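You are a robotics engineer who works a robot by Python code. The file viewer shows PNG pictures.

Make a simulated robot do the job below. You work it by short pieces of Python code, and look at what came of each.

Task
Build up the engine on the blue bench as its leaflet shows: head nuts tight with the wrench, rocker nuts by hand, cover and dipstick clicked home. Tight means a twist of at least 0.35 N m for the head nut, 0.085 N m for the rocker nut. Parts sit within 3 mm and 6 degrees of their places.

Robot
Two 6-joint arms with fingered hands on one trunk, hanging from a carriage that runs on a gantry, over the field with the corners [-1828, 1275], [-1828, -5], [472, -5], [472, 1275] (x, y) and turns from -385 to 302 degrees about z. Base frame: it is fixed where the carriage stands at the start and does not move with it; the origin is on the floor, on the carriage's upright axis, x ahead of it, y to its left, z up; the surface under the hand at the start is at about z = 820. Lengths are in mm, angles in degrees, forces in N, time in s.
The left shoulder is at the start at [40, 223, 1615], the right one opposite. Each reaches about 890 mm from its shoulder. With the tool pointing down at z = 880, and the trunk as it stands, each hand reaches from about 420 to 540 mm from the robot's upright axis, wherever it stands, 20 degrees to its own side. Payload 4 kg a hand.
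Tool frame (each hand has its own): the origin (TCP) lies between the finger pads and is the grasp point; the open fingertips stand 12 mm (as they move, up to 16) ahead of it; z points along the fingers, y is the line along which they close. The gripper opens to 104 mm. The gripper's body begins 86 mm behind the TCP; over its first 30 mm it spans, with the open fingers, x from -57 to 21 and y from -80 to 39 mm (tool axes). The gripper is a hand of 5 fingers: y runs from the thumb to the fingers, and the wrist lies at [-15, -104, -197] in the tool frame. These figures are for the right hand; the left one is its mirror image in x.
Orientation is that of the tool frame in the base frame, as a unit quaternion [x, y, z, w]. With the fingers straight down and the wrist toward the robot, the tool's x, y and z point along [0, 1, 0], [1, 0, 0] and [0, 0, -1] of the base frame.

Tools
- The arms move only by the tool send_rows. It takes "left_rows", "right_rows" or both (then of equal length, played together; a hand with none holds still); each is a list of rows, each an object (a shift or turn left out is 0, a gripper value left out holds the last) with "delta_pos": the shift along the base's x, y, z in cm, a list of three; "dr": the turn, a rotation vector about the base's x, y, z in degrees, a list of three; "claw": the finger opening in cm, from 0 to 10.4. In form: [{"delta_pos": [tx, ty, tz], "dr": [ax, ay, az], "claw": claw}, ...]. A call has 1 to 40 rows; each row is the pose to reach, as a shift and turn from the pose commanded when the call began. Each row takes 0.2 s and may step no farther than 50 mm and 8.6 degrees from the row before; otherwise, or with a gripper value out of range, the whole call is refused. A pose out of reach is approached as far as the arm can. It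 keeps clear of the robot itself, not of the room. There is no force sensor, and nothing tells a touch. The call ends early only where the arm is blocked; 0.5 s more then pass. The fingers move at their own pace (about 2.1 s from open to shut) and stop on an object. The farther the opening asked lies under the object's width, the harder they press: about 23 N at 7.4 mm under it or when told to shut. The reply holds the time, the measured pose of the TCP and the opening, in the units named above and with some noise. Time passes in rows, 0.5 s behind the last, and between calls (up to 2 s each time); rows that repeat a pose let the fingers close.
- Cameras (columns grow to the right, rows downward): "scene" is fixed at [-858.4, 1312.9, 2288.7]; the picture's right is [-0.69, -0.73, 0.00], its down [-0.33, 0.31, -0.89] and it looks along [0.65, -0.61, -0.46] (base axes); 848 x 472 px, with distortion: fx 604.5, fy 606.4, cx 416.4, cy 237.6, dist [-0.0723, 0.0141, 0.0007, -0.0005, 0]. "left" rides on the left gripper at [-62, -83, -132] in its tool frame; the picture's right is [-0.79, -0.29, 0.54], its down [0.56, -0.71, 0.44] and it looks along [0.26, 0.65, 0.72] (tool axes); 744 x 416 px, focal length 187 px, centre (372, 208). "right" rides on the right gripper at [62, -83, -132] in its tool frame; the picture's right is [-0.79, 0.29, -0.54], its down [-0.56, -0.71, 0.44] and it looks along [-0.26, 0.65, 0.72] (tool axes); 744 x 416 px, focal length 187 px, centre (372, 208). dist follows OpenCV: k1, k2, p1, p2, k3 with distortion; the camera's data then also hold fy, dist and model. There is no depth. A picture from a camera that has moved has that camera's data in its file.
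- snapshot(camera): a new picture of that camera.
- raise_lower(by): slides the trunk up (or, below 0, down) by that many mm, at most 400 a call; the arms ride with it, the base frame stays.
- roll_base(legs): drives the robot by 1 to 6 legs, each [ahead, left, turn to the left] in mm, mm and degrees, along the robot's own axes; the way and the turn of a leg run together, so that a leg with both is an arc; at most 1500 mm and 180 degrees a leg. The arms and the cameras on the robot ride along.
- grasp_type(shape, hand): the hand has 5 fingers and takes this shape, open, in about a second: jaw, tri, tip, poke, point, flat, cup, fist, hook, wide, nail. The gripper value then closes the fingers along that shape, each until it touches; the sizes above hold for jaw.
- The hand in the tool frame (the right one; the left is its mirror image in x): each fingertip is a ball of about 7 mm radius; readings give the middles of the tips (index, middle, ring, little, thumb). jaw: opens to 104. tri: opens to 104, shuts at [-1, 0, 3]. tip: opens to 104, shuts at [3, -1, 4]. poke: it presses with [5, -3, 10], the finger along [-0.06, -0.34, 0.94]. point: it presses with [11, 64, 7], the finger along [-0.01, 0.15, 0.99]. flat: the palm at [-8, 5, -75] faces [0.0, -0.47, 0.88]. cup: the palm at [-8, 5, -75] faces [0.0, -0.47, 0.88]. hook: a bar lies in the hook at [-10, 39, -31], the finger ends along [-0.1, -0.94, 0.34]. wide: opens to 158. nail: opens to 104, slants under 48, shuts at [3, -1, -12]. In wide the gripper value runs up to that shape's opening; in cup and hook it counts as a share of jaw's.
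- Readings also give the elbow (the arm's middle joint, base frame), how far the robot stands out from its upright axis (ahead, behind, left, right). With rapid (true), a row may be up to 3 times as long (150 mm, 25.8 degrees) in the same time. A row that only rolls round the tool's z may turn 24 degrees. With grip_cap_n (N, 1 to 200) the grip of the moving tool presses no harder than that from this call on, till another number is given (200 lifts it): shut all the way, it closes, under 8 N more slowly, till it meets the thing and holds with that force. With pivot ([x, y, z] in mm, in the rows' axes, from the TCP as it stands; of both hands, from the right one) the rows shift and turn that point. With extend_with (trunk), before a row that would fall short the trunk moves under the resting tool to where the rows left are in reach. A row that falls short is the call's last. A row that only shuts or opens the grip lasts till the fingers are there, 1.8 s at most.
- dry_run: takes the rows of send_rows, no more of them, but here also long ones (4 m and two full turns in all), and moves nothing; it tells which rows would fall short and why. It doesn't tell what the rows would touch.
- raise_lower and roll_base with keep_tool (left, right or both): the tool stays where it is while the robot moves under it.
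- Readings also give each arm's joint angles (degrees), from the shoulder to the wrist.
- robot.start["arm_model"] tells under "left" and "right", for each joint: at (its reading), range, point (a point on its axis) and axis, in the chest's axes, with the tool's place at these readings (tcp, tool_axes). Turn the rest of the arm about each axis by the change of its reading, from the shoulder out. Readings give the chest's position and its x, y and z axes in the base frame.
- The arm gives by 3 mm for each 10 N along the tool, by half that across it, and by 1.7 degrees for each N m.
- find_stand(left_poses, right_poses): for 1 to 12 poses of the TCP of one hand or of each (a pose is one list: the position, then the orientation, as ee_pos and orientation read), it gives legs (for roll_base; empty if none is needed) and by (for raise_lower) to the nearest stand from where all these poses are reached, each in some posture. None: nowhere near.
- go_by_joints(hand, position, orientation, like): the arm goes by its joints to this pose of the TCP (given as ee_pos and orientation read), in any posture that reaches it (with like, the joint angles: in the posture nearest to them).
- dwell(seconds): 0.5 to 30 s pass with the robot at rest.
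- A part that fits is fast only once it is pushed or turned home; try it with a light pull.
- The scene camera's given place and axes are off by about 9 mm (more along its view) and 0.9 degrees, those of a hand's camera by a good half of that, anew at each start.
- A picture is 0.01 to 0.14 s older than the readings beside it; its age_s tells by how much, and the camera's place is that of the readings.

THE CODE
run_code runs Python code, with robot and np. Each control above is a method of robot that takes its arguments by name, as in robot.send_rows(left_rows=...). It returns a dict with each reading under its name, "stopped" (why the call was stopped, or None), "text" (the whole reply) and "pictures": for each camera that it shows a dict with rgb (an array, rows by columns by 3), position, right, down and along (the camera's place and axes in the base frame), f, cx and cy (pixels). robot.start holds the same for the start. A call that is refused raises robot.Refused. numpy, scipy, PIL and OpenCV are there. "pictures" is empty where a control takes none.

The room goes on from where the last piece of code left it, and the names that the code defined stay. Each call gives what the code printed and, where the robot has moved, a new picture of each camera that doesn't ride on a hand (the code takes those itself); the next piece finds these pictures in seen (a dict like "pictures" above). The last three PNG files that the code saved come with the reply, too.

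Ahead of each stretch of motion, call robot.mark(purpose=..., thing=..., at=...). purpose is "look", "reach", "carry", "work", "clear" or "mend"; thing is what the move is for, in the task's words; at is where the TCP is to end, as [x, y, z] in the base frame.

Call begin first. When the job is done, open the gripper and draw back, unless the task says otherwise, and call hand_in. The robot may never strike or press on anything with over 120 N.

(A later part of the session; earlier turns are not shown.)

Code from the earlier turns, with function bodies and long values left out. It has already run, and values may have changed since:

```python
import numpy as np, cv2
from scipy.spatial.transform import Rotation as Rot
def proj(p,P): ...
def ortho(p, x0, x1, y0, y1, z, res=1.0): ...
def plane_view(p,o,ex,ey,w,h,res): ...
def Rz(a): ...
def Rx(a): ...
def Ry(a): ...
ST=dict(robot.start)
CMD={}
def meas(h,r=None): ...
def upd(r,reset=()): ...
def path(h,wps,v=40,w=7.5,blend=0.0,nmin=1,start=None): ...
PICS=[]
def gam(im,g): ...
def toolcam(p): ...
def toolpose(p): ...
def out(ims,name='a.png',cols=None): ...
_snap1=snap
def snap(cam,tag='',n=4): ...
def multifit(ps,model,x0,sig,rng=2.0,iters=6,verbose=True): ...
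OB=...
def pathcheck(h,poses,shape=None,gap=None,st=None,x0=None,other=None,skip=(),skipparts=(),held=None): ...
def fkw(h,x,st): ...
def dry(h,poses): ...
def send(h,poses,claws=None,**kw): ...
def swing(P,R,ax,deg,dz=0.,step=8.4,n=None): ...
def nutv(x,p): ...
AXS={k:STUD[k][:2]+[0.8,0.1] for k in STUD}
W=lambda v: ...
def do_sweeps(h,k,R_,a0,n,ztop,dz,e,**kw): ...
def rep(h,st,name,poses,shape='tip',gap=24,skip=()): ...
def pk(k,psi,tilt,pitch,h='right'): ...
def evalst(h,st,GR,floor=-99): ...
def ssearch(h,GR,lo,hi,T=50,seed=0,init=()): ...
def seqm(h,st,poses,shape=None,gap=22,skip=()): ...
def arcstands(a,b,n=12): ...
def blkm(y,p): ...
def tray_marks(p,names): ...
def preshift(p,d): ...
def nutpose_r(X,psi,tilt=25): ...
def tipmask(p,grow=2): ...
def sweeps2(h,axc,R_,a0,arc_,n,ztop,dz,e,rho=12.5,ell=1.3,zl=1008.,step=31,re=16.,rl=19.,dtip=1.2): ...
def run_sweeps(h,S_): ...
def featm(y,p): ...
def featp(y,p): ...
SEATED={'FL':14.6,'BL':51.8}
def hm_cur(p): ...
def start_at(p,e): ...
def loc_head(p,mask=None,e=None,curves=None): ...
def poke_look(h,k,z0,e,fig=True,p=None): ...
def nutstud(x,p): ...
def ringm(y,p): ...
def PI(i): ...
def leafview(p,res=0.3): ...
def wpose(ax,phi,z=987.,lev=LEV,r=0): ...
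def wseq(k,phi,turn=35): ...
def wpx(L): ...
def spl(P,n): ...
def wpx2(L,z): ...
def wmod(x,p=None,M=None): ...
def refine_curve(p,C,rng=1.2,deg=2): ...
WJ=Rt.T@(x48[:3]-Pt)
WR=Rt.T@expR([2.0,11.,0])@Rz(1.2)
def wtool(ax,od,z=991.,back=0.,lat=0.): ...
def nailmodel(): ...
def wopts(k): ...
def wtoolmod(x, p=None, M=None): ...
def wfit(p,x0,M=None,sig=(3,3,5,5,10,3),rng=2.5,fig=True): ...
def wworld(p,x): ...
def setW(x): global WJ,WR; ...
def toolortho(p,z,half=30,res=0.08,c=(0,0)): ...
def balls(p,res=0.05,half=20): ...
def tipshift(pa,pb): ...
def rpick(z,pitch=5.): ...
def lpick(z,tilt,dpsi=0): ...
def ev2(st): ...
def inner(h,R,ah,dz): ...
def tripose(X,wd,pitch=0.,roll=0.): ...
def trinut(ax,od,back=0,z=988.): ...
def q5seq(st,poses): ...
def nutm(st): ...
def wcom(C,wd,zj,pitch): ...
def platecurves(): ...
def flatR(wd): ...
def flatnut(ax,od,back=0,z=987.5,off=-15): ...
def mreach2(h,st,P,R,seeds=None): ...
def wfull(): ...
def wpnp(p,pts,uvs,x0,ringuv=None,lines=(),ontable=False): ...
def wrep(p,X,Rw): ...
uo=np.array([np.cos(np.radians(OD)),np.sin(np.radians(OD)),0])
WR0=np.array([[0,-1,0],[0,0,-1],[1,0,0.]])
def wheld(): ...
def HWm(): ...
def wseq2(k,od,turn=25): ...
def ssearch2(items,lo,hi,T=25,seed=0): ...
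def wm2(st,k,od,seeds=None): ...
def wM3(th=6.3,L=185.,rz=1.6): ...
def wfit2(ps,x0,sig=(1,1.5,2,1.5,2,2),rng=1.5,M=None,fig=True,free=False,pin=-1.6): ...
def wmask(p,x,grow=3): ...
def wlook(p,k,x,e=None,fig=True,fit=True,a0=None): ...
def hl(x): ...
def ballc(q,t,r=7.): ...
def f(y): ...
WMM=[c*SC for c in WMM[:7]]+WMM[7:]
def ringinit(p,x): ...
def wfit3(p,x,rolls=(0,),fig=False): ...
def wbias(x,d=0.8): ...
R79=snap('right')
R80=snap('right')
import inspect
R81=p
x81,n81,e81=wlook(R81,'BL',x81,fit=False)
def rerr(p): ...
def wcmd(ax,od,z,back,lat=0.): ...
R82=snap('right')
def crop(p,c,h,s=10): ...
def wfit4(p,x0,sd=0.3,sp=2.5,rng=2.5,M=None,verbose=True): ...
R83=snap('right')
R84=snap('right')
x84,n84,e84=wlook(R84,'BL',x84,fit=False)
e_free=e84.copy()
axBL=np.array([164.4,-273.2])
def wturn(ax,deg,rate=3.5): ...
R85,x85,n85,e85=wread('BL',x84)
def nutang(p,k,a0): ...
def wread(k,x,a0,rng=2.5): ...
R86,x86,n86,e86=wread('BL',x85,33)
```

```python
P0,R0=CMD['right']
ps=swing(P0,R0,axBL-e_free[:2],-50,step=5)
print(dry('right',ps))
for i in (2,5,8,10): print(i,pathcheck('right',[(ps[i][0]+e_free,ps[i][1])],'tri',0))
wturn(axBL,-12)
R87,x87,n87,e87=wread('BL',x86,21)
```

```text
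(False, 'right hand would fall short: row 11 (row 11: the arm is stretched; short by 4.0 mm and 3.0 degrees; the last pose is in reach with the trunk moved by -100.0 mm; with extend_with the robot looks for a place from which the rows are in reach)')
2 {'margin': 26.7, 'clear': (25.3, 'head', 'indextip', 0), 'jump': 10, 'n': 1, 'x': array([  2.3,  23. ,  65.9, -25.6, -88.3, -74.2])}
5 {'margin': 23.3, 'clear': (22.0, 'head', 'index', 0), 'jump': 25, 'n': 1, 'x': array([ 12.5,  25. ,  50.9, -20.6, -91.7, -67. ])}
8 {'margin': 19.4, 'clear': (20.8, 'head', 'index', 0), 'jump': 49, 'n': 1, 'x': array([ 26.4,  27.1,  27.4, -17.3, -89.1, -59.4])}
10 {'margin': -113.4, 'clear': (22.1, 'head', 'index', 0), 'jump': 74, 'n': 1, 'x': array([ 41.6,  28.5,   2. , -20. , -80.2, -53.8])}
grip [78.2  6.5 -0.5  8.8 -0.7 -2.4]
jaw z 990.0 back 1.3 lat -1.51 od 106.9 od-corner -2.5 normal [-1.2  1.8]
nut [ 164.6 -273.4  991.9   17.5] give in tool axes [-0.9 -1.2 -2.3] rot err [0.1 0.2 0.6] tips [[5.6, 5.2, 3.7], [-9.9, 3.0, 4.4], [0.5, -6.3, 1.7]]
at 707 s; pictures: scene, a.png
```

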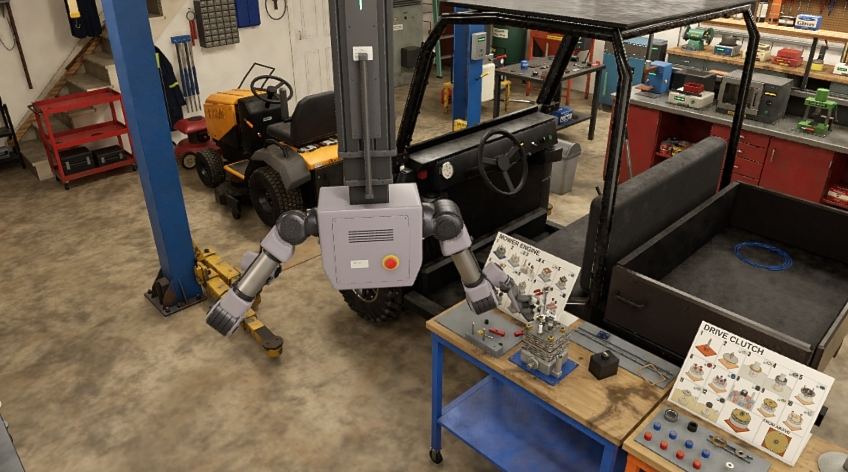

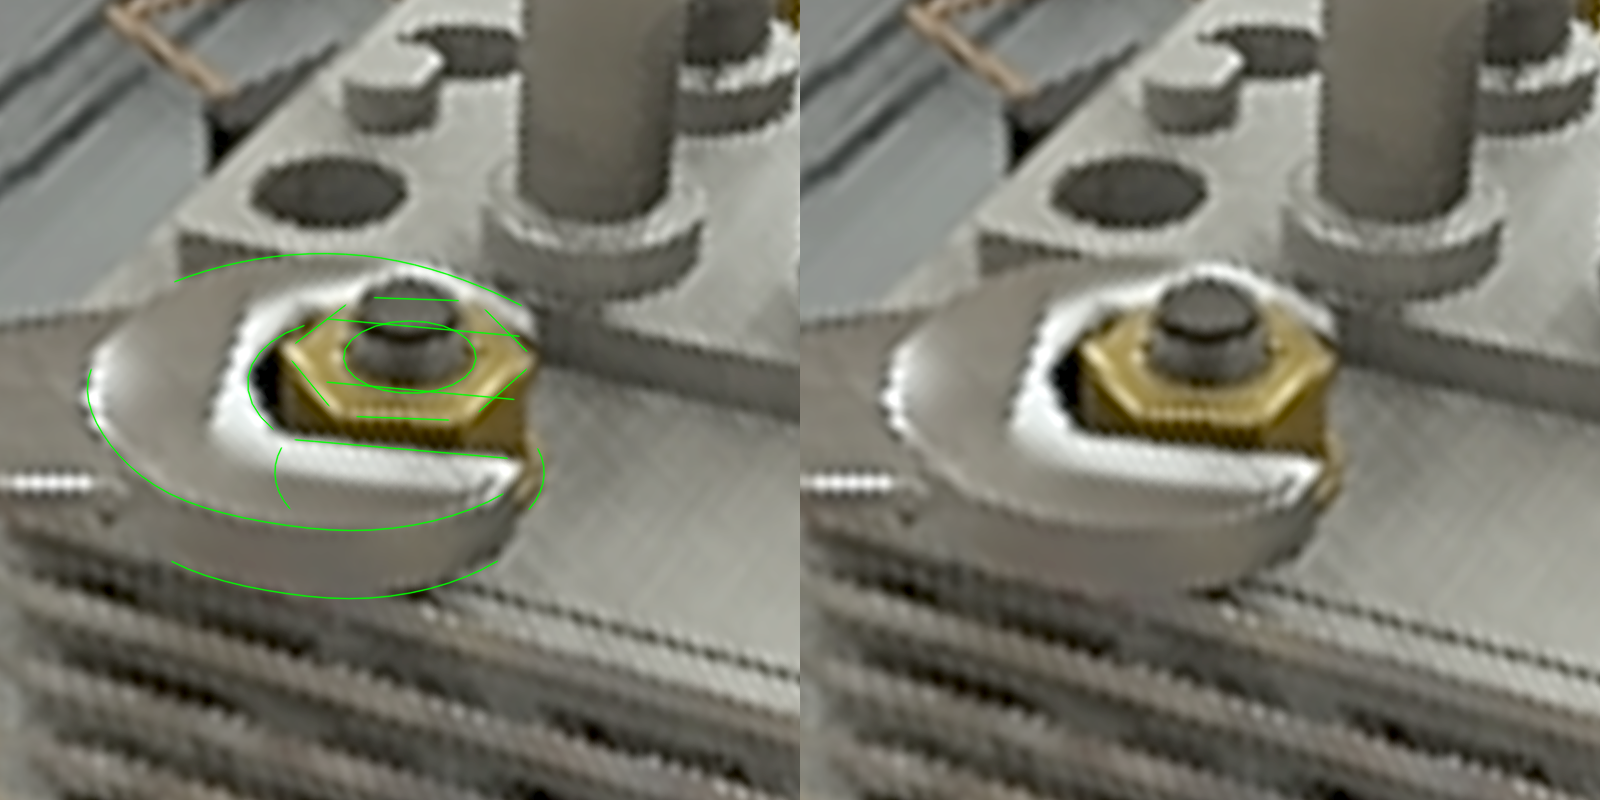

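```python
print(R87.keys())
wturn(axBL,-12)
R88,x88,n88,e88=wread('BL',x87,8)
for p in (R81,R82,R83,R84,R85,R86,R87,R88):
    Pt,Rt=toolpose(p);print((p['tcp']-p['cmd'][0])@Rt if 'tcp' in p else None)
```

```text
dict_keys(['position', 'right', 'down', 'along', 'f', 'cx', 'cy', 'age_s', 'rgb', 'cam', 'tag', 't', 'meas', 'cmd', 'tips', 'q', 'stand', 'nomR', 'nomP', 'd', 'id', 'mask', 'V'])
grip [78.7  4.9  0.7  8.1 -0.4 -0.8]
jaw z 990.7 back 0.6 lat -2.45 od 96.3 od-corner -1.7 normal [-1.4  1. ]
nut [ 164.4 -273.5  991.9   12.1] give in tool axes [-1.  -0.2 -4.3] rot err [ 0.3 -0.2  0.2] tips [[5.6, 5.2, 3.7], [-9.9, 3.0, 4.4], [0.5, -6.3, 1.7]]
None
None
None
None
None
None
None
None
at 708 s; pictures: scene, a.png
```

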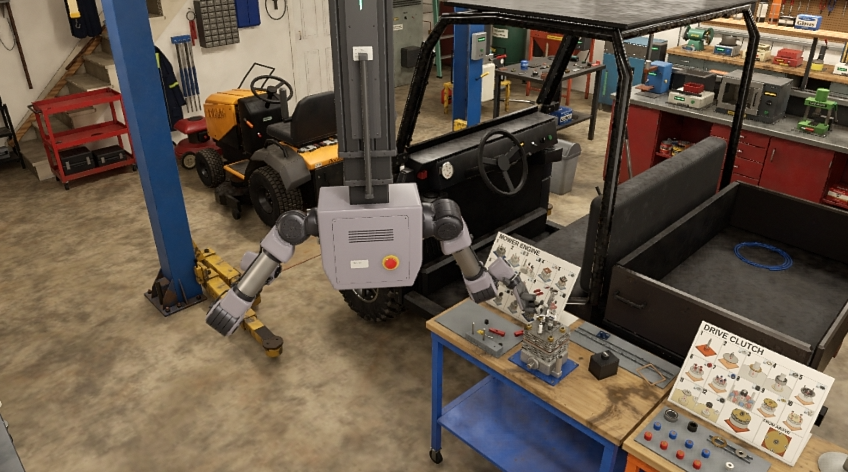

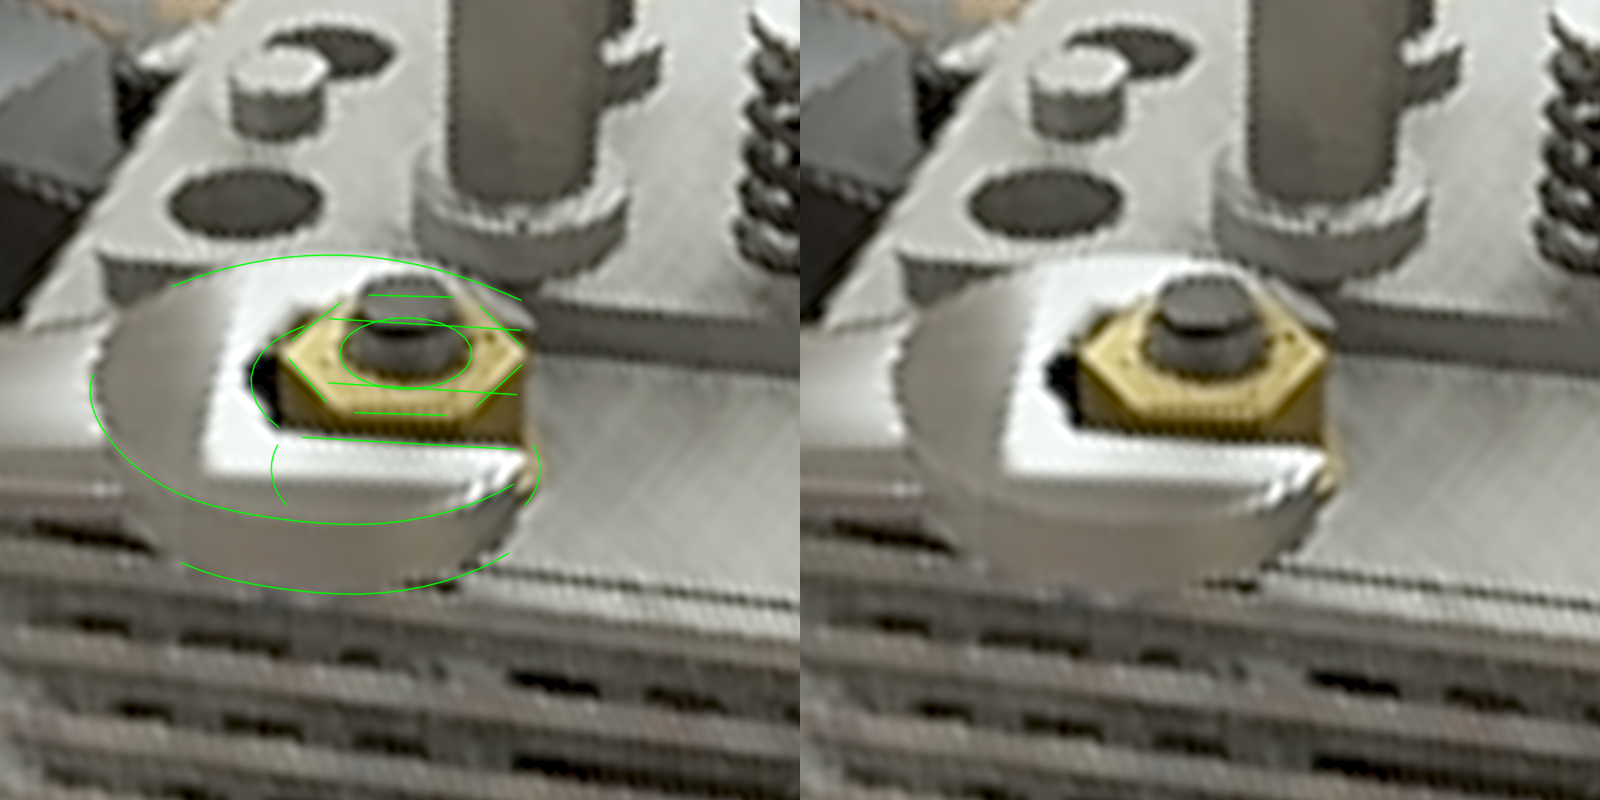

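```python
for p in (R81,R82,R83,R84,R85,R86,R87,R88):
    Pt,Rt=toolpose(p);Pq,Rq=fkw('right',p['q'],p['stand']) if False else (None,None)
    print(p['id'],'meas-cmd',(p['meas'][0]-p['cmd'][0])@Rt,'cam-meas',(Pt-p['meas'][0])@Rt,'rot meas-cmd',np.degrees(Rot.from_matrix(p['cmd'][1].T@p['meas'][1]).as_rotvec()))
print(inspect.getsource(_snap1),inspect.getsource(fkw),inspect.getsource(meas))
r=robot.snapshot(camera='right');print(r['text']);print([k for k in r])
```

```text
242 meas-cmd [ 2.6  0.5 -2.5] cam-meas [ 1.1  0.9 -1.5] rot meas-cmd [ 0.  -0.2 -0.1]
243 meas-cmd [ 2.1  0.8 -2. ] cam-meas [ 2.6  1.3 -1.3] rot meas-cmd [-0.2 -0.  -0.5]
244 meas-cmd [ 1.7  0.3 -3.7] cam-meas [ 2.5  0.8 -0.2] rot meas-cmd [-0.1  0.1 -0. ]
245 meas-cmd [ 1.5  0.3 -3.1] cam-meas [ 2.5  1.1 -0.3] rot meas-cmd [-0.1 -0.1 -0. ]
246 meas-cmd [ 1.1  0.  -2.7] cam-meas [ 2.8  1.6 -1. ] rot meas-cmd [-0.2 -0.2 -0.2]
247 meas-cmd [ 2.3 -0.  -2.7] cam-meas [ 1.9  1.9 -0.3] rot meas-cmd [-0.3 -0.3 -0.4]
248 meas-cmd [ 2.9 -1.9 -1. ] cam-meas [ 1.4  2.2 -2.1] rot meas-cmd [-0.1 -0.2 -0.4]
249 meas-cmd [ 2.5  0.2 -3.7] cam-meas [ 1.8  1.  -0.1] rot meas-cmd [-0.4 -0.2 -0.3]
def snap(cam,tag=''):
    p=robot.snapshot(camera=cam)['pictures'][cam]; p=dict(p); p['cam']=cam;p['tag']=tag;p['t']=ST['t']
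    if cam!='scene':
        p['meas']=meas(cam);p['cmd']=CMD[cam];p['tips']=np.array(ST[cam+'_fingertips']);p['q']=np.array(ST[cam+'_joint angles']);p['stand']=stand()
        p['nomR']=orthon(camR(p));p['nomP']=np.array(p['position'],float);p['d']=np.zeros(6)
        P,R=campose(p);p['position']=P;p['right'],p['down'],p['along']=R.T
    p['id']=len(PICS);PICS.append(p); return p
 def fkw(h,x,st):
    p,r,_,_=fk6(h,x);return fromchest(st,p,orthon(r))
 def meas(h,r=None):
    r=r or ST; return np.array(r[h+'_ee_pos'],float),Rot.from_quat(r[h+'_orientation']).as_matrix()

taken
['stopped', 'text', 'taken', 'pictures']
at 708 s; pictures: none, as the robot has not moved
```

```python
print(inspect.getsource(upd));print(ST.get('text'))
for p in (R81,R82,R83,R84,R85,R86,R87,R88):
    Pt,Rt=toolpose(p);Pq,Rq=fkw('right',p['q'],p['stand'])
    print(p['id'],'fk-cmd',(Pq-p['cmd'][0]).round(1),'cam-cmd',(Pt-p['cmd'][0]).round(1),'meas-cmd',(p['meas'][0]-p['cmd'][0]).round(1),'camnom-cam',(p['nomP']-p['position']).round(1),p['q'])
```

```text
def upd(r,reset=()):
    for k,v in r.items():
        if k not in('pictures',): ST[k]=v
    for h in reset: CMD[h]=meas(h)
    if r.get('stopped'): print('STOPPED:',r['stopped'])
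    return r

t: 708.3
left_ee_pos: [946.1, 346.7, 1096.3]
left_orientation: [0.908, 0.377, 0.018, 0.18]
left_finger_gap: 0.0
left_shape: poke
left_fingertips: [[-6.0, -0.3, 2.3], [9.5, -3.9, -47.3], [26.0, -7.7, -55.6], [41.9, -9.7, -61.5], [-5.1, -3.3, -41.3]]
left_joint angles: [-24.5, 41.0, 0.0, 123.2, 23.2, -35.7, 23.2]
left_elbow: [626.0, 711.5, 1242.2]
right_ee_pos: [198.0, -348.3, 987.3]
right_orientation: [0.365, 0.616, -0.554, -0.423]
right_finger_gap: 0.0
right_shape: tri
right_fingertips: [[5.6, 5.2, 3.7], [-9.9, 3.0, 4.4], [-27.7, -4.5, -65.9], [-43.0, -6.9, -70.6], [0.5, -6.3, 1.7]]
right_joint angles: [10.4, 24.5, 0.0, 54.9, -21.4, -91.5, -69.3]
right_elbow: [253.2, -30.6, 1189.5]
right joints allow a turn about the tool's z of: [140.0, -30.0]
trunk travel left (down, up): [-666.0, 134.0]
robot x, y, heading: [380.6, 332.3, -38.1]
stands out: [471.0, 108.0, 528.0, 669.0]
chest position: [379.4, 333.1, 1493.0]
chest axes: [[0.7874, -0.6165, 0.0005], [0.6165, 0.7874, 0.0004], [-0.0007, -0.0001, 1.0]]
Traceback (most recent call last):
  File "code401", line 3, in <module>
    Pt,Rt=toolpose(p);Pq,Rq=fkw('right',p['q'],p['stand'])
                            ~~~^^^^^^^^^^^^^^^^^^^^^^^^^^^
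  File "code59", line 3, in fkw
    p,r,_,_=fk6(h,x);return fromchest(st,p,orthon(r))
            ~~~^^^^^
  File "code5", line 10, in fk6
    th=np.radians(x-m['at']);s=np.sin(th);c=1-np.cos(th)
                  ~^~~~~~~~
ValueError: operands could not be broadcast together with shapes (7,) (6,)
at 708 s; pictures: none, as the robot has not moved
```

```python
for p in (R79,R80,R81,R82,R83,R84,R85,R86,R87,R88):
    Pt,Rt=toolpose(p);Pq,Rq=fkw('right',np.delete(p['q'],2),p['stand'])
    print(p['id'],'fk-cmd',(Pq-p['cmd'][0]).round(1),'cam-cmd',(Pt-p['cmd'][0]).round(1),'meas-cmd',(p['meas'][0]-p['cmd'][0]).round(1),'cam-camnom',(p['position']-p['nomP']).round(1),np.round(p['stand'],1))
print(toolpose(R88)[1])
hist=[p for p in PICS if p['cam']=='right'][-16:]
for p in hist: print(p['id'],p['t'],p['tips'][[0,1,4]].tolist())
```

```text
240 fk-cmd [-1.8  3.1  0.3] cam-cmd [-1.3  4.4 -0.8] meas-cmd [-0.5  1.9  0.6] cam-camnom [-0.6  6.7  3.8] [ 379.1  333.1  -38.1 1493. ]
241 fk-cmd [-1.8  3.5  0.2] cam-cmd [-1.8  5.2 -1.1] meas-cmd [-1.3  3.4 -0.3] cam-camnom [0.7 8.2 3.6] [ 378.9  333.2  -38.1 1493. ]
242 fk-cmd [-1.8  3.5  0.2] cam-cmd [-1.7  5.2 -1. ] meas-cmd [-1.3  3.4 -0.3] cam-camnom [0.7 8.2 3.6] [ 378.9  333.2  -38.1 1493. ]
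243 fk-cmd [-2.4  2.8  0.8] cam-cmd [-3.   5.2 -1.5] meas-cmd [-1.1  2.8 -0.5] cam-camnom [-0.9  8.6  1.9] [ 378.8  333.2  -38.1 1493. ]
244 fk-cmd [-1.7  3.6  1.3] cam-cmd [-2.2  5.3 -0.6] meas-cmd [ 0.   4.  -0.1] cam-camnom [-0.3  8.2  2.5] [ 378.8  333.2  -38.1 1493. ]
245 fk-cmd [-1.7  3.3  0.5] cam-cmd [-2.4  4.9 -0.9] meas-cmd [-0.1  3.5 -0.1] cam-camnom [-1.4  7.9  2.6] [ 379.   333.2  -38.1 1493. ]
246 fk-cmd [-1.6  3.9  0.3] cam-cmd [-1.3  5.3 -1.1] meas-cmd [0.6 2.8 0.1] cam-camnom [0.8 9.  1.7] [ 379.1  333.1  -38.1 1493. ]
247 fk-cmd [-1.1  2.8  0.4] cam-cmd [-1.1  5.2 -1.3] meas-cmd [0.2 3.5 0.3] cam-camnom [2.1 6.6 2.7] [ 379.1  333.1  -38.1 1493. ]
248 fk-cmd [-1.8  3.   1.4] cam-cmd [0.1 5.3 0.3] meas-cmd [-0.7  2.7  2.2] cam-camnom [4.8 7.5 2.8] [ 379.2  333.2  -38.1 1493. ]
249 fk-cmd [0.6 3.7 0.1] cam-cmd [ 1.9  5.5 -0.7] meas-cmd [2.5 3.7 0.1] cam-camnom [5.  5.5 3.8] [ 379.4  333.1  -38.1 1493. ]
[[-0.4 -0.  -0.9]
 [ 0.9  0.1 -0.4]
 [ 0.1 -1.  -0. ]]
234 686.6 [[5.8, 6.8, 2.2], [-10.8, 4.7, 3.9], [0.6, -9.2, 2.4]]
235 690.7 [[5.8, 6.8, 2.2], [-10.8, 4.7, 3.9], [0.6, -9.2, 2.4]]
236 693.1 [[6.3, 5.2, 2.7], [-10.3, 2.8, 3.1], [0.8, -3.8, 0.6]]
237 693.1 [[6.3, 5.2, 2.7], [-10.3, 2.8, 3.1], [0.8, -3.8, 0.6]]
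238 694.6 [[6.3, 5.2, 2.7], [-10.3, 2.8, 3.1], [1.0, -5.0, 2.0]]
239 696.1 [[6.3, 5.2, 2.7], [-10.3, 2.8, 3.1], [1.2, -5.7, 2.3]]
240 697.4 [[6.2, 5.1, 1.9], [-10.2, 1.8, 2.1], [1.2, -5.7, 2.3]]
241 699.2 [[6.3, 5.9, 2.7], [-9.7, 4.0, 2.6], [1.2, -5.7, 2.3]]
242 699.2 [[6.3, 5.9, 2.7], [-9.7, 4.0, 2.6], [1.2, -5.7, 2.3]]
243 701.0 [[6.1, 6.4, 1.9], [-9.7, 4.0, 3.8], [-0.3, -6.9, 1.8]]
244 702.4 [[6.1, 6.4, 1.9], [-9.7, 4.0, 3.8], [-0.3, -6.9, 1.8]]
245 703.4 [[5.6, 5.2, 3.7], [-9.9, 3.0, 4.4], [0.5, -6.3, 1.7]]
246 704.4 [[5.6, 5.2, 3.7], [-9.9, 3.0, 4.4], [0.5, -6.3, 1.7]]
247 705.5 [[5.6, 5.2, 3.7], [-9.9, 3.0, 4.4], [0.5, -6.3, 1.7]]
248 706.9 [[5.6, 5.2, 3.7], [-9.9, 3.0, 4.4], [0.5, -6.3, 1.7]]
249 708.3 [[5.6, 5.2, 3.7], [-9.9, 3.0, 4.4], [0.5, -6.3, 1.7]]
at 708 s; pictures: none, as the robot has not moved
```

```python
wturn(axBL,7.5)
R89,x89,n89,e89=wread('BL',x88,12)
for p in (R88,R89):
    Pt,Rt=toolpose(p);Pq,Rq=fkw('right',np.delete(p['q'],2),p['stand'])
    print(p['id'],'fk-cmd',(Pq-p['cmd'][0]).round(1),'cam-cmd',(Pt-p['cmd'][0]).round(1),'meas-cmd',(p['meas'][0]-p['cmd'][0]).round(1))
print('give',(e88-e89)@toolpose(R88)[1])
```

```text
grip [78.4  6.5 -0.4  8.9 -1.1 -2.2]
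jaw z 989.3 back 0.6 lat -0.33 od 102.6 od-corner 0.6 normal [-1.1  2.1]
nut [ 164.5 -273.5  991.9    9.3] give in tool axes [-0.4 -0.6 -1.4] rot err [ 0.2 -0.1  0.5] tips [[5.6, 5.2, 3.7], [-9.9, 3.0, 4.4], [0.5, -6.3, 1.7]]
249 fk-cmd [0.6 3.7 0.1] cam-cmd [ 1.9  5.5 -0.7] meas-cmd [2.5 3.7 0.1]
250 fk-cmd [-2.6  3.3  0.7] cam-cmd [-0.9  5.1 -0.3] meas-cmd [-0.5  3.3 -0.1]
give [-0.8  0.3 -2.8]
at 709 s; pictures: scene, a.png
```

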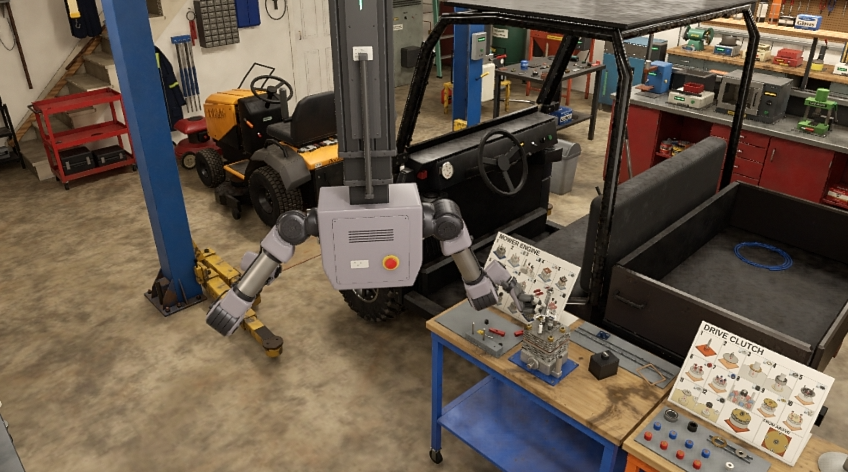

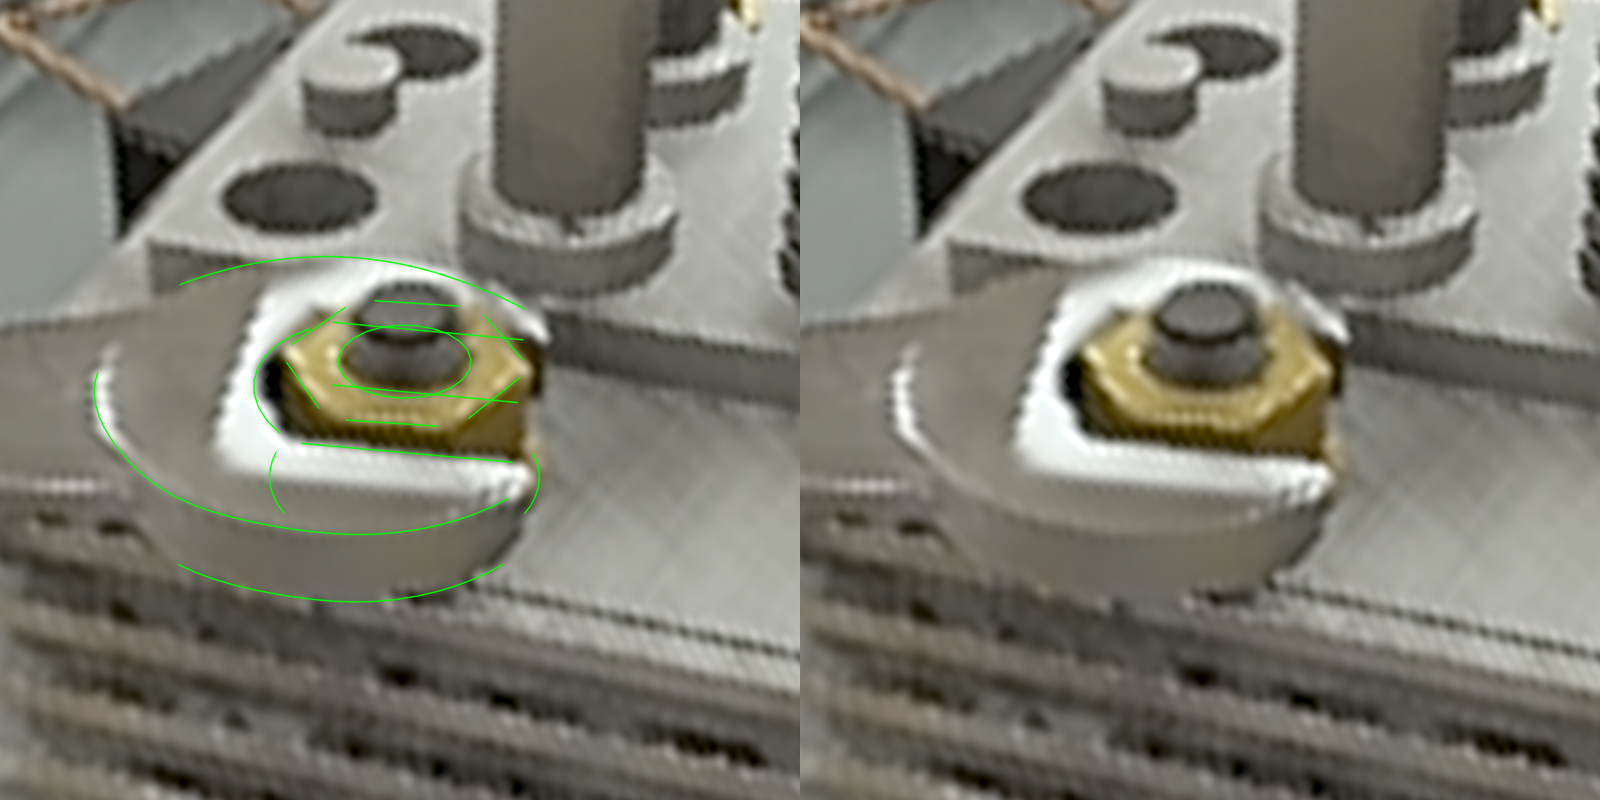

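```python
wturn(axBL,-12)
R90,x90,n90,e90=wread('BL',x88,8)
p=R90;Pt,Rt=toolpose(p);Pq,Rq=fkw('right',np.delete(p['q'],2),p['stand'])
print(p['id'],'fk-cmd',(Pq-p['cmd'][0]).round(1),'cam-cmd',(Pt-p['cmd'][0]).round(1),'meas-cmd',(p['meas'][0]-p['cmd'][0]).round(1))
print('give',(e90-e89)@Rt)
```

```text
grip [79.   4.3  1.1  7.5 -0.2 -0.5]
jaw z 991.2 back -0.4 lat -3.24 od 92.1 od-corner -5.9 normal [-1.4  0.8]
nut [ 164.5 -273.6  991.9    3.7] give in tool axes [-0.4 -0.4 -5.8] rot err [-0.  -0.2  0.3] tips [[5.6, 5.2, 3.7], [-9.9, 3.0, 4.4], [0.5, -6.3, 1.7]]
251 fk-cmd [ 0.3  4.7 -0.3] cam-cmd [ 3.2  6.1 -0.4] meas-cmd [ 1.2  4.5 -0.1]
give [-0.3  0.2 -4.2]
at 711 s; pictures: scene, a.png
```

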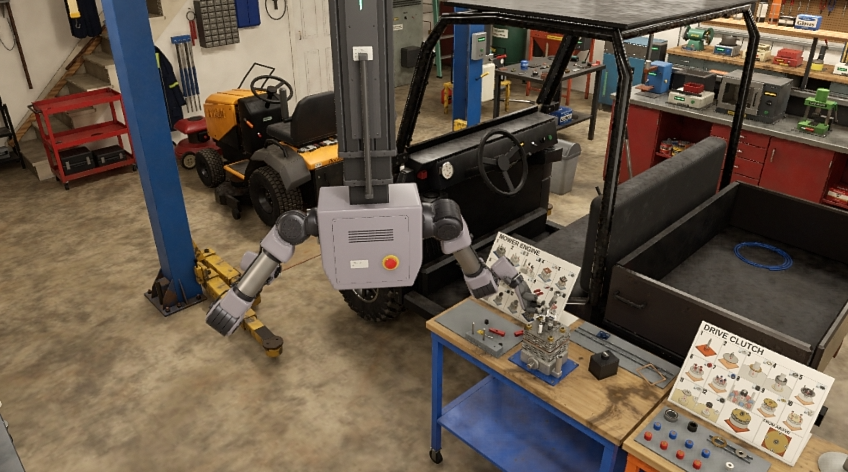

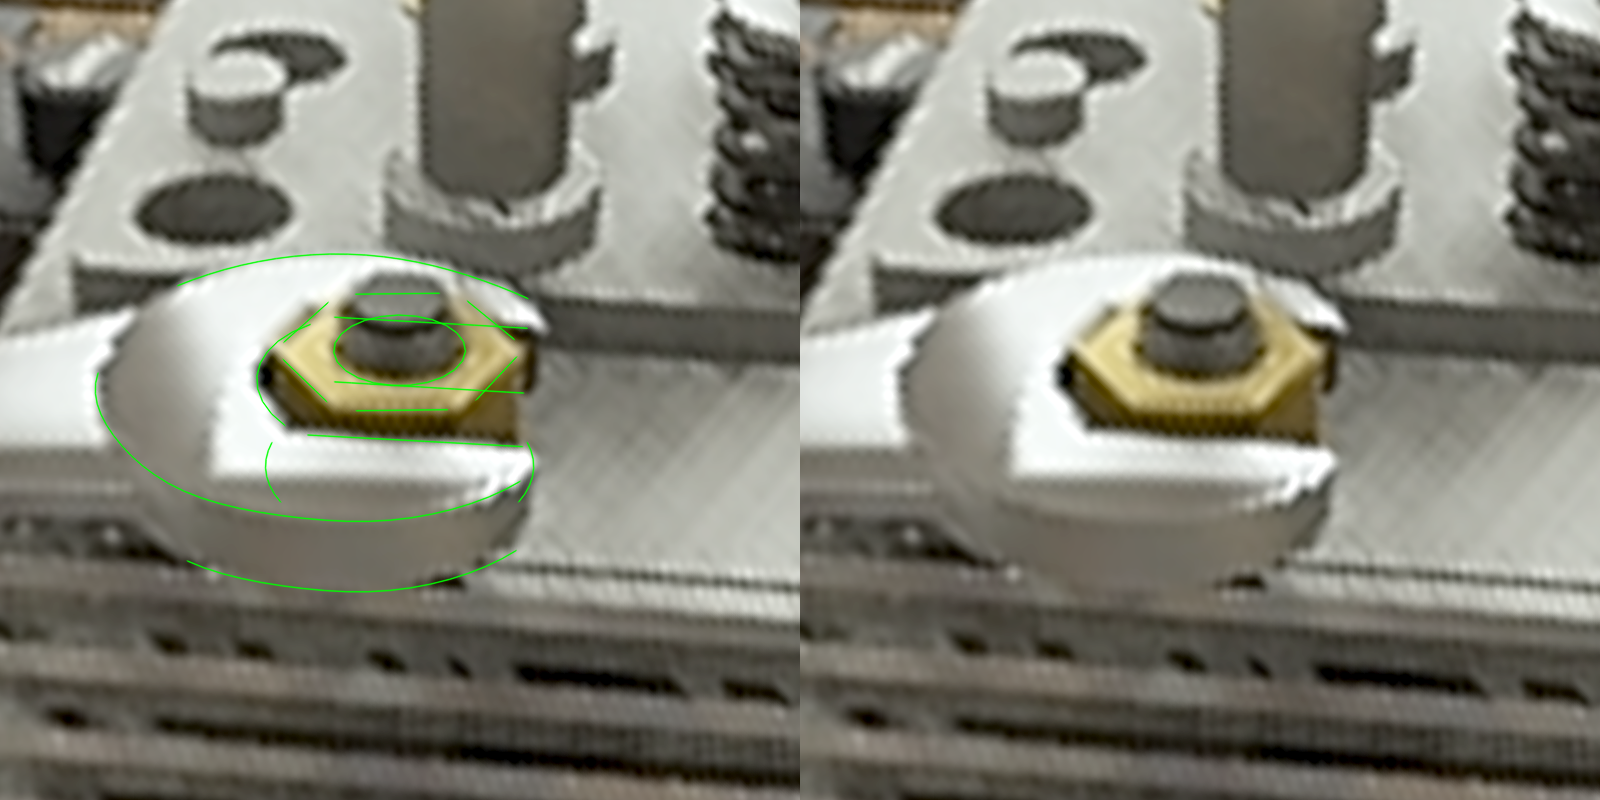

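```python
SEATED['BL']=5.5
xb=wbias(x89,0.4);setW(xb);ER=np.array([-1.4,5.1,-0.6]);RE=rerr(R89)
axFL=np.array([164.4,-201.3])
P0,R0=CMD['right']
ps1=swing(P0,R0,axBL-e_free[:2],8.0,step=4)
Pa,Ra=ps1[-1];Xa=Pa+ER+RE@Ra@WJ;ua=RE@Ra@WR@uo;ua[2]=0;print(Xa,np.degrees(np.arctan2(ua[1],ua[0])))
w=[(Pa-ua*19+[0,0,1.5],Ra),wcmd((178,-300),108,1004,0),wcmd((208,-268),135,1008,0),wcmd(axFL,163.8,999,38),wcmd(axFL,163.8,993.5,28)]
ps2=path('right',w[:1],v=7,w=5,start=ps1[-1])
ps3=path('right',w[1:],v=22,w=7.5,blend=6,start=w[0])
ps=ps1+ps2+ps3;print(len(ps1),len(ps2),len(ps3),dry('right',ps))
print(pathcheck('right',[(P+ER,R) for P,R in ps],'tri',0))
for P,R in ps: print((P+ER+RE@R@WJ).round(1),end=' ')
print(OB)
```

```text
[ 164.3 -274.1  988.8] 98.58293436436048
3 4 11 (True, 'every row is in reach')
{'margin': 23.4, 'clear': (22.7, 'head', 'index', 0), 'jump': 8, 'n': 18, 'x': array([-37.3,  12.9, 101.1, -50. , -52. , -95.1])}
[ 164.2 -274.   988.8] [ 164.3 -274.1  988.8] [ 164.3 -274.1  988.8] [ 164.8 -277.4  989.1] [ 165.8 -284.   989.6] [ 166.8 -290.6  990.1] [ 167.2 -292.9  990.3] [ 171.2 -295.4  995.6] [ 179.5 -297.6 1004.2] [ 186.7 -287.9 1005.3] [ 194.8 -279.1 1006.4] [ 203.9 -271.1 1007.5] [ 205.8 -259.7 1006.7] [ 203.1 -246.3 1004.6] [ 201.4 -233.2 1002.5] [ 200.7 -220.4 1000.4] [ 197.7 -211.2  997.2] [ 191.3 -209.1  993.5] {'table': ('b', array([-345. , -357. ,  760.5]), array([955. , 243. ,  60.5]), array([[1., 0., 0.],
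       [0., 1., 0.],
       [0., 0., 1.]])), 'plate': ('b', array([ 116. , -250.5,  823.5]), array([104. ,  82.5,   3.5]), array([[1., 0., 0.],
       [0., 1., 0.],
       [0., 0., 1.]])), 'block': ('b', array([ 116. , -250.5,  877. ]), array([66. , 67.5, 57. ]), array([[1., 0., 0.],
       [0., 1., 0.],
       [0., 0., 1.]])), 'shaft': ('b', array([ 116. , -166.5,  860. ]), array([16. , 16.5, 20. ]), array([[1., 0., 0.],
       [0., 1., 0.],
       [0., 0., 1.]])), 'tube': ('c', array([  29.4, -214.3,  869.5]), array([12. , 49.5]), None), 'cover': ('b', array([ -70.3, -362.5,  853.5]), array([41.5, 32. , 33.5]), array([[ 0.3, -0.9,  0. ],
       [ 0.9,  0.3,  0. ],
       [ 0. ,  0. ,  1. ]])), 'holder': ('b', array([ 342.5, -167.5,  834. ]), array([82.5, 20.5, 14. ]), array([[1., 0., 0.],
       [0., 1., 0.],
       [0., 0., 1.]])), 'rods': ('b', array([ 369. , -166.5,  858.5]), array([32. ,  4.5, 38.5]), array([[1., 0., 0.],
       [0., 1., 0.],
       [0., 0., 1.]])), 'tray': ('b', array([ 422.5, -251.5,  822. ]), array([167.5, 108.5,   2. ]), array([[1., 0., 0.],
       [0., 1., 0.],
       [0., 0., 1.]])), 'backtray': ('b', array([ -62.5, -508.5,  822.2]), array([212.5,  81.5,   2.2]), array([[1., 0., 0.],
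       [0., 1., 0.],
       [0., 0., 1.]])), 'leaf': ('b', array([ 394. , -473.9,  955. ]), array([212.,   4., 154.]), array([[ 1. ,  0. ,  0. ],
       [ 0. ,  0.9, -0.5],
       [ 0. ,  0.5,  0.9]])), 'leafback': ('b', array([ 394. , -572.5,  952.5]), array([210. ,  27.5, 132.5]), array([[1., 0., 0.],
       [0., 1., 0.],
       [0., 0., 1.]])), 'leaf2': ('b', array([-520., -472.,  955.]), array([215.,  12., 156.]), array([[ 1. ,  0. ,  0. ],
       [ 0. ,  0.9, -0.5],
       [ 0. ,  0.5,  0.9]])), 'bed': ('b', array([-400., -795.,  845.]), array([1100.,  105.,  245.]), array([[1., 0., 0.],
       [0., 1., 0.],
       [0., 0., 1.]])), 'studFL': ('c', array([ 164.1, -201.4,  965. ]), array([ 4.7, 31. ]), None), 'studFR': ('c', array([  68.1, -201.4,  965. ]), array([ 4.7, 31. ]), None), 'studBL': ('c', array([ 164.1, -273.4,  965. ]), array([ 4.7, 31. ]), None), 'studBR': ('c', array([  68.1, -273.4,  965. ]), array([ 4.7, 31. ]), None), 'rails': ('b', array([ -61.5, -508.5,  827.5]), array([206.5,  17.5,   7.5]), array([[1., 0., 0.],
       [0., 1., 0.],
       [0., 0., 1.]])), 'guide': ('b', array([  40., -543.,  831.]), array([26., 23., 11.]), array([[1., 0., 0.],
       [0., 1., 0.],
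       [0., 0., 1.]])), 'knob': ('c', array([ -70.3, -362.5,  896. ]), array([13.5,  9. ]), None), 'head': ('b', array([ 116.1, -249.4,  957.7]), array([62., 63., 22.]), array([[1., 0., 0.],
       [0., 1., 0.],
       [0., 0., 1.]])), 'plat': ('b', array([ 116.1, -266.4,  982.7]), array([28. , 37.5,  3. ]), array([[1., 0., 0.],
       [0., 1., 0.],
       [0., 0., 1.]])), 'valveL': ('c', array([ 133.1, -240.7,  998.7]), array([ 9., 13.]), None), 'pedL': ('c', array([ 133.1, -268.6, 1000.2]), array([ 6.8, 14.5]), None), 'rstudL': ('c', array([ 133.1, -268.6, 1029.2]), array([ 4. , 14.5]), None), 'valveR': ('c', array([  99.1, -240.7,  998.7]), array([ 9., 13.]), None), 'pedR': ('c', array([  99.1, -268.6, 1000.2]), array([ 6.8, 14.5]), None), 'rstudR': ('c', array([  99.1, -268.6, 1029.2]), array([ 4. , 14.5]), None), 'plug': ('c', array([ 116.1, -204.4, 1002.7]), array([ 5.5, 23. ]), None), 'blk1': ('c', array([ 422.9, -280.6,  832. ]), array([8.5, 9. ]), None), 'blk2': ('c', array([ 284.6, -202. ,  832. ]), array([8.5, 9. ]), None), 'rk1': ('b', array([ 349.5, -257.4,  831. ]), array([36., 11.,  8.]), array([[1., 0., 0.],
       [0., 1., 0.],
       [0., 0., 1.]])), 'rk2': ('b', array([ 276. , -327.4,  831. ]), array([11., 36.,  8.]), array([[1., 0., 0.],
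       [0., 1., 0.],
       [0., 0., 1.]])), 'dip': ('b', array([ 370., -190.,  830.]), array([50., 12.,  8.]), array([[1., 0., 0.],
       [0., 1., 0.],
       [0., 0., 1.]])), 'nutFL': ('c', array([ 164.9, -201.3,  988. ]), array([11. ,  8.3]), None), 'nutBL': ('c', array([ 164.9, -273.3,  988. ]), array([11. ,  8.3]), None), 'nutFR': ('c', array([  68.9, -201.3,  988. ]), array([11. ,  8.3]), None), 'nutBR': ('c', array([  68.9, -273.3,  988. ]), array([11. ,  8.3]), None), 'foot': ('b', array([  34.5, -214.3,  838. ]), array([16.5, 11.8, 12. ]), array([[1., 0., 0.],
       [0., 1., 0.],
       [0., 0., 1.]]))}
at 711 s; pictures: scene
```

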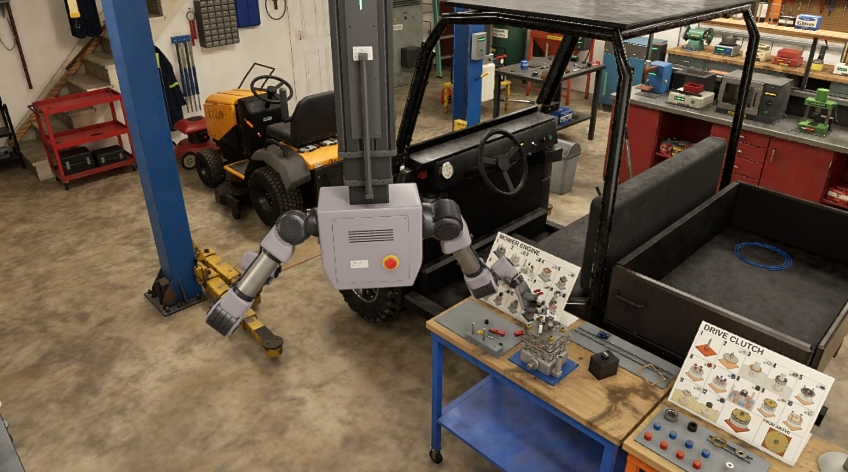

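```python
P0,R0=CMD['right']
ps1=swing(P0,R0,axBL-e_free[:2],7.0,step=4)
Pa,Ra=ps1[-1];ua=RE@Ra@WR@uo;ua[2]=0
ps2=path('right',[(Pa-ua*19+[0,0,1.5],Ra)],v=7,w=5,start=ps1[-1])
robot.mark(purpose='clear',thing='wrench off the back-left head nut',at=[float(v) for v in ps2[-1][0]])
r=send('right',ps1+ps2,grip_cap_n=5)
e_free=ER.copy()
R91,x91,n91,e91=wread('BL',xb,5)
```

```text
grip [80.   8.  -1.1  9.9 -0.7 -1.8]
jaw z 990.2 back 17.5 lat -2.26 od 98.0 od-corner 3.1 normal [-1.8  3. ]
nut [ 164.6 -273.6  991.8    5.6] give in tool axes [-0.6 -1.2 -2.2] rot err [ 0.2 -0.3  0.5] tips [[5.9, 5.8, 3.0], [-9.4, 4.2, 3.5], [0.5, -6.3, 1.7]]
at 713 s; pictures: scene, a.png
```

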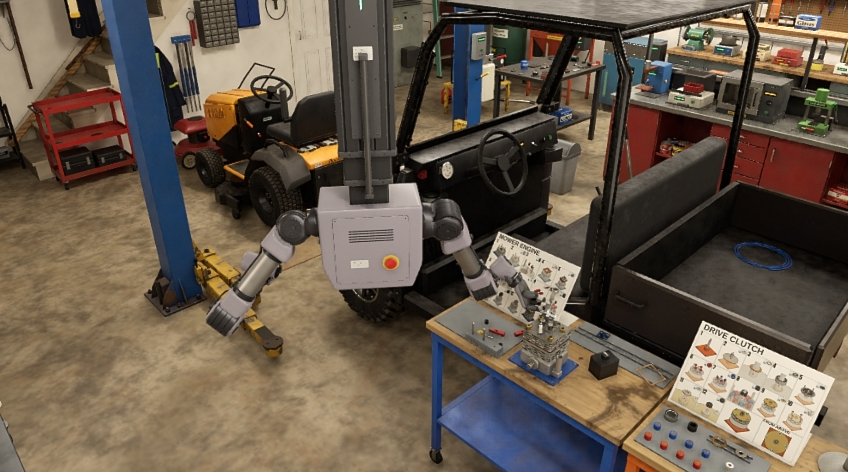

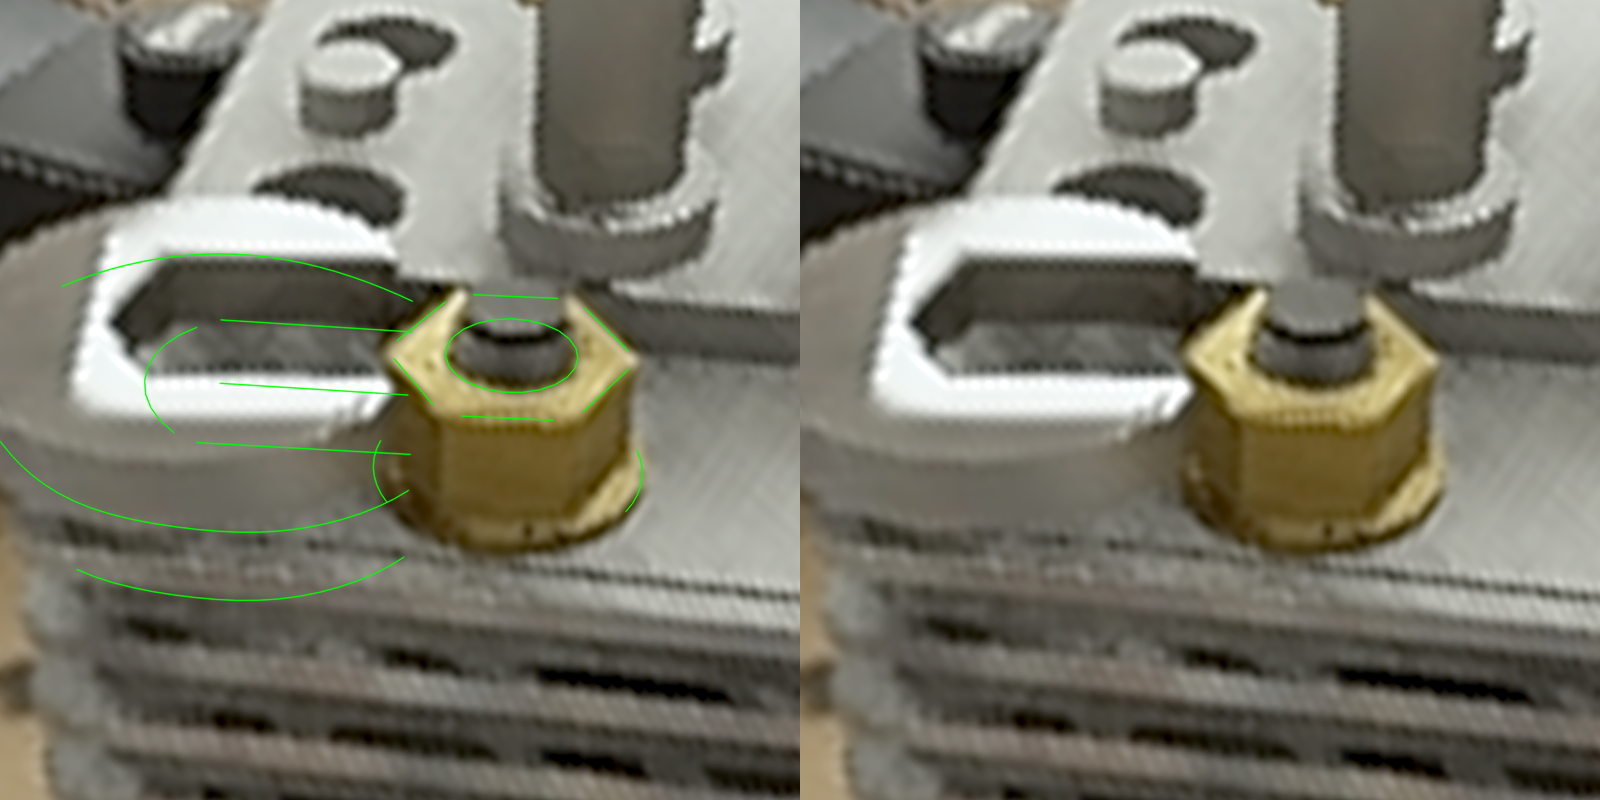

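```python
def wscore(p,x,M=None):
    q=toolcam(p);g=p['rgb'].astype(np.float32);tot=[]
    for P,_ in wtoolmod(x,None,M or WMM):
        uv=proj(q,P);t=np.gradient(uv,axis=0);t/=np.linalg.norm(t,axis=1)[:,None]+1e-9;N=np.stack([t[:,1],-t[:,0]],1)
        a=cv2.remap(g,*((uv+0.6*N).astype(np.float32).T[:,None]),cv2.INTER_CUBIC)[0];b=cv2.remap(g,*((uv-0.6*N).astype(np.float32).T[:,None]),cv2.INTER_CUBIC)[0]
        tot.append(np.minimum(np.linalg.norm(a-b,axis=1),50).mean())
    return np.mean(tot)
def wpinch(x):
    R=WR0@Rz(x[5])@Rx(x[3])@Ry(x[4]);return x[:3]+R@[2.7,79,-3.15]
def wrot(x,dp):
    x=np.array(x,float);c=wpinch(x);x[3]+=dp;x[:3]+=c-wpinch(x);return x
def wauto(p,x,dps=(-8,-6,-4,-2,0,2,4,6),sd=0.3):
    c=[wfit4(p,wrot(x,d),sd=sd,rng=2,verbose=False) for d in dps];s=[wscore(p,y) for y in c]
    y=c[int(np.argmax(s))];print('scores',np.round(s,0),'x',y,'pinch',wpinch(y));return y
print(wpinch(x81),wpinch(xb))
x91=wauto(R91,xb);x91b=wfit3(R91,x91);print(x91b)
x91,n91,e91=wlook(R91,'BL',x91,fit=False);print(e91)
```

```text
[ 2.1 -1.7  5.2] [ 0.1 -2.5  5.6]
scores [30. 31. 45. 44. 28. 29. 28. 21.] x [78.7  1.6 -0.3  5.7  0.7 -1.6] pinch [-0.2 -3.1  4.5]
fit [78.66  1.25 -0.89  5.61  0.78 -1.74] sd [0.08 0.41 0.65 0.13 0.27 0.21] med [0.11]
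pinch point [-0.2 -3.3  4.2]
tips [[-0.9, -7.0, -8.5], [-0.8, 8.4, -8.4], [-2.5, -0.4, 3.0]]
[78.7  1.2 -0.9  5.6  0.8 -1.7]
fit [ 0.13 -0.02  0.17  0.01 -0.02  0.02] sd [0.14 0.18 0.18 0.04 0.05 0.05] n 241 / 321 med 0.22
tool by camera [ 202.2 -364.1  989.3] minus reading [2.6 3.3 0.8] minus cmd [1.  5.4 0.6]
fit [ 164.61 -273.64  991.79    5.75] sd [0.21 0.07 0.15 1.96] med [0.17]
jaw z 996.5 back 19.8 lat -1.90 od 98.3 od-corner 2.6 normal [-1.5 -1.4]
[1.  5.4 0.6]
at 713 s; pictures: a.png
```

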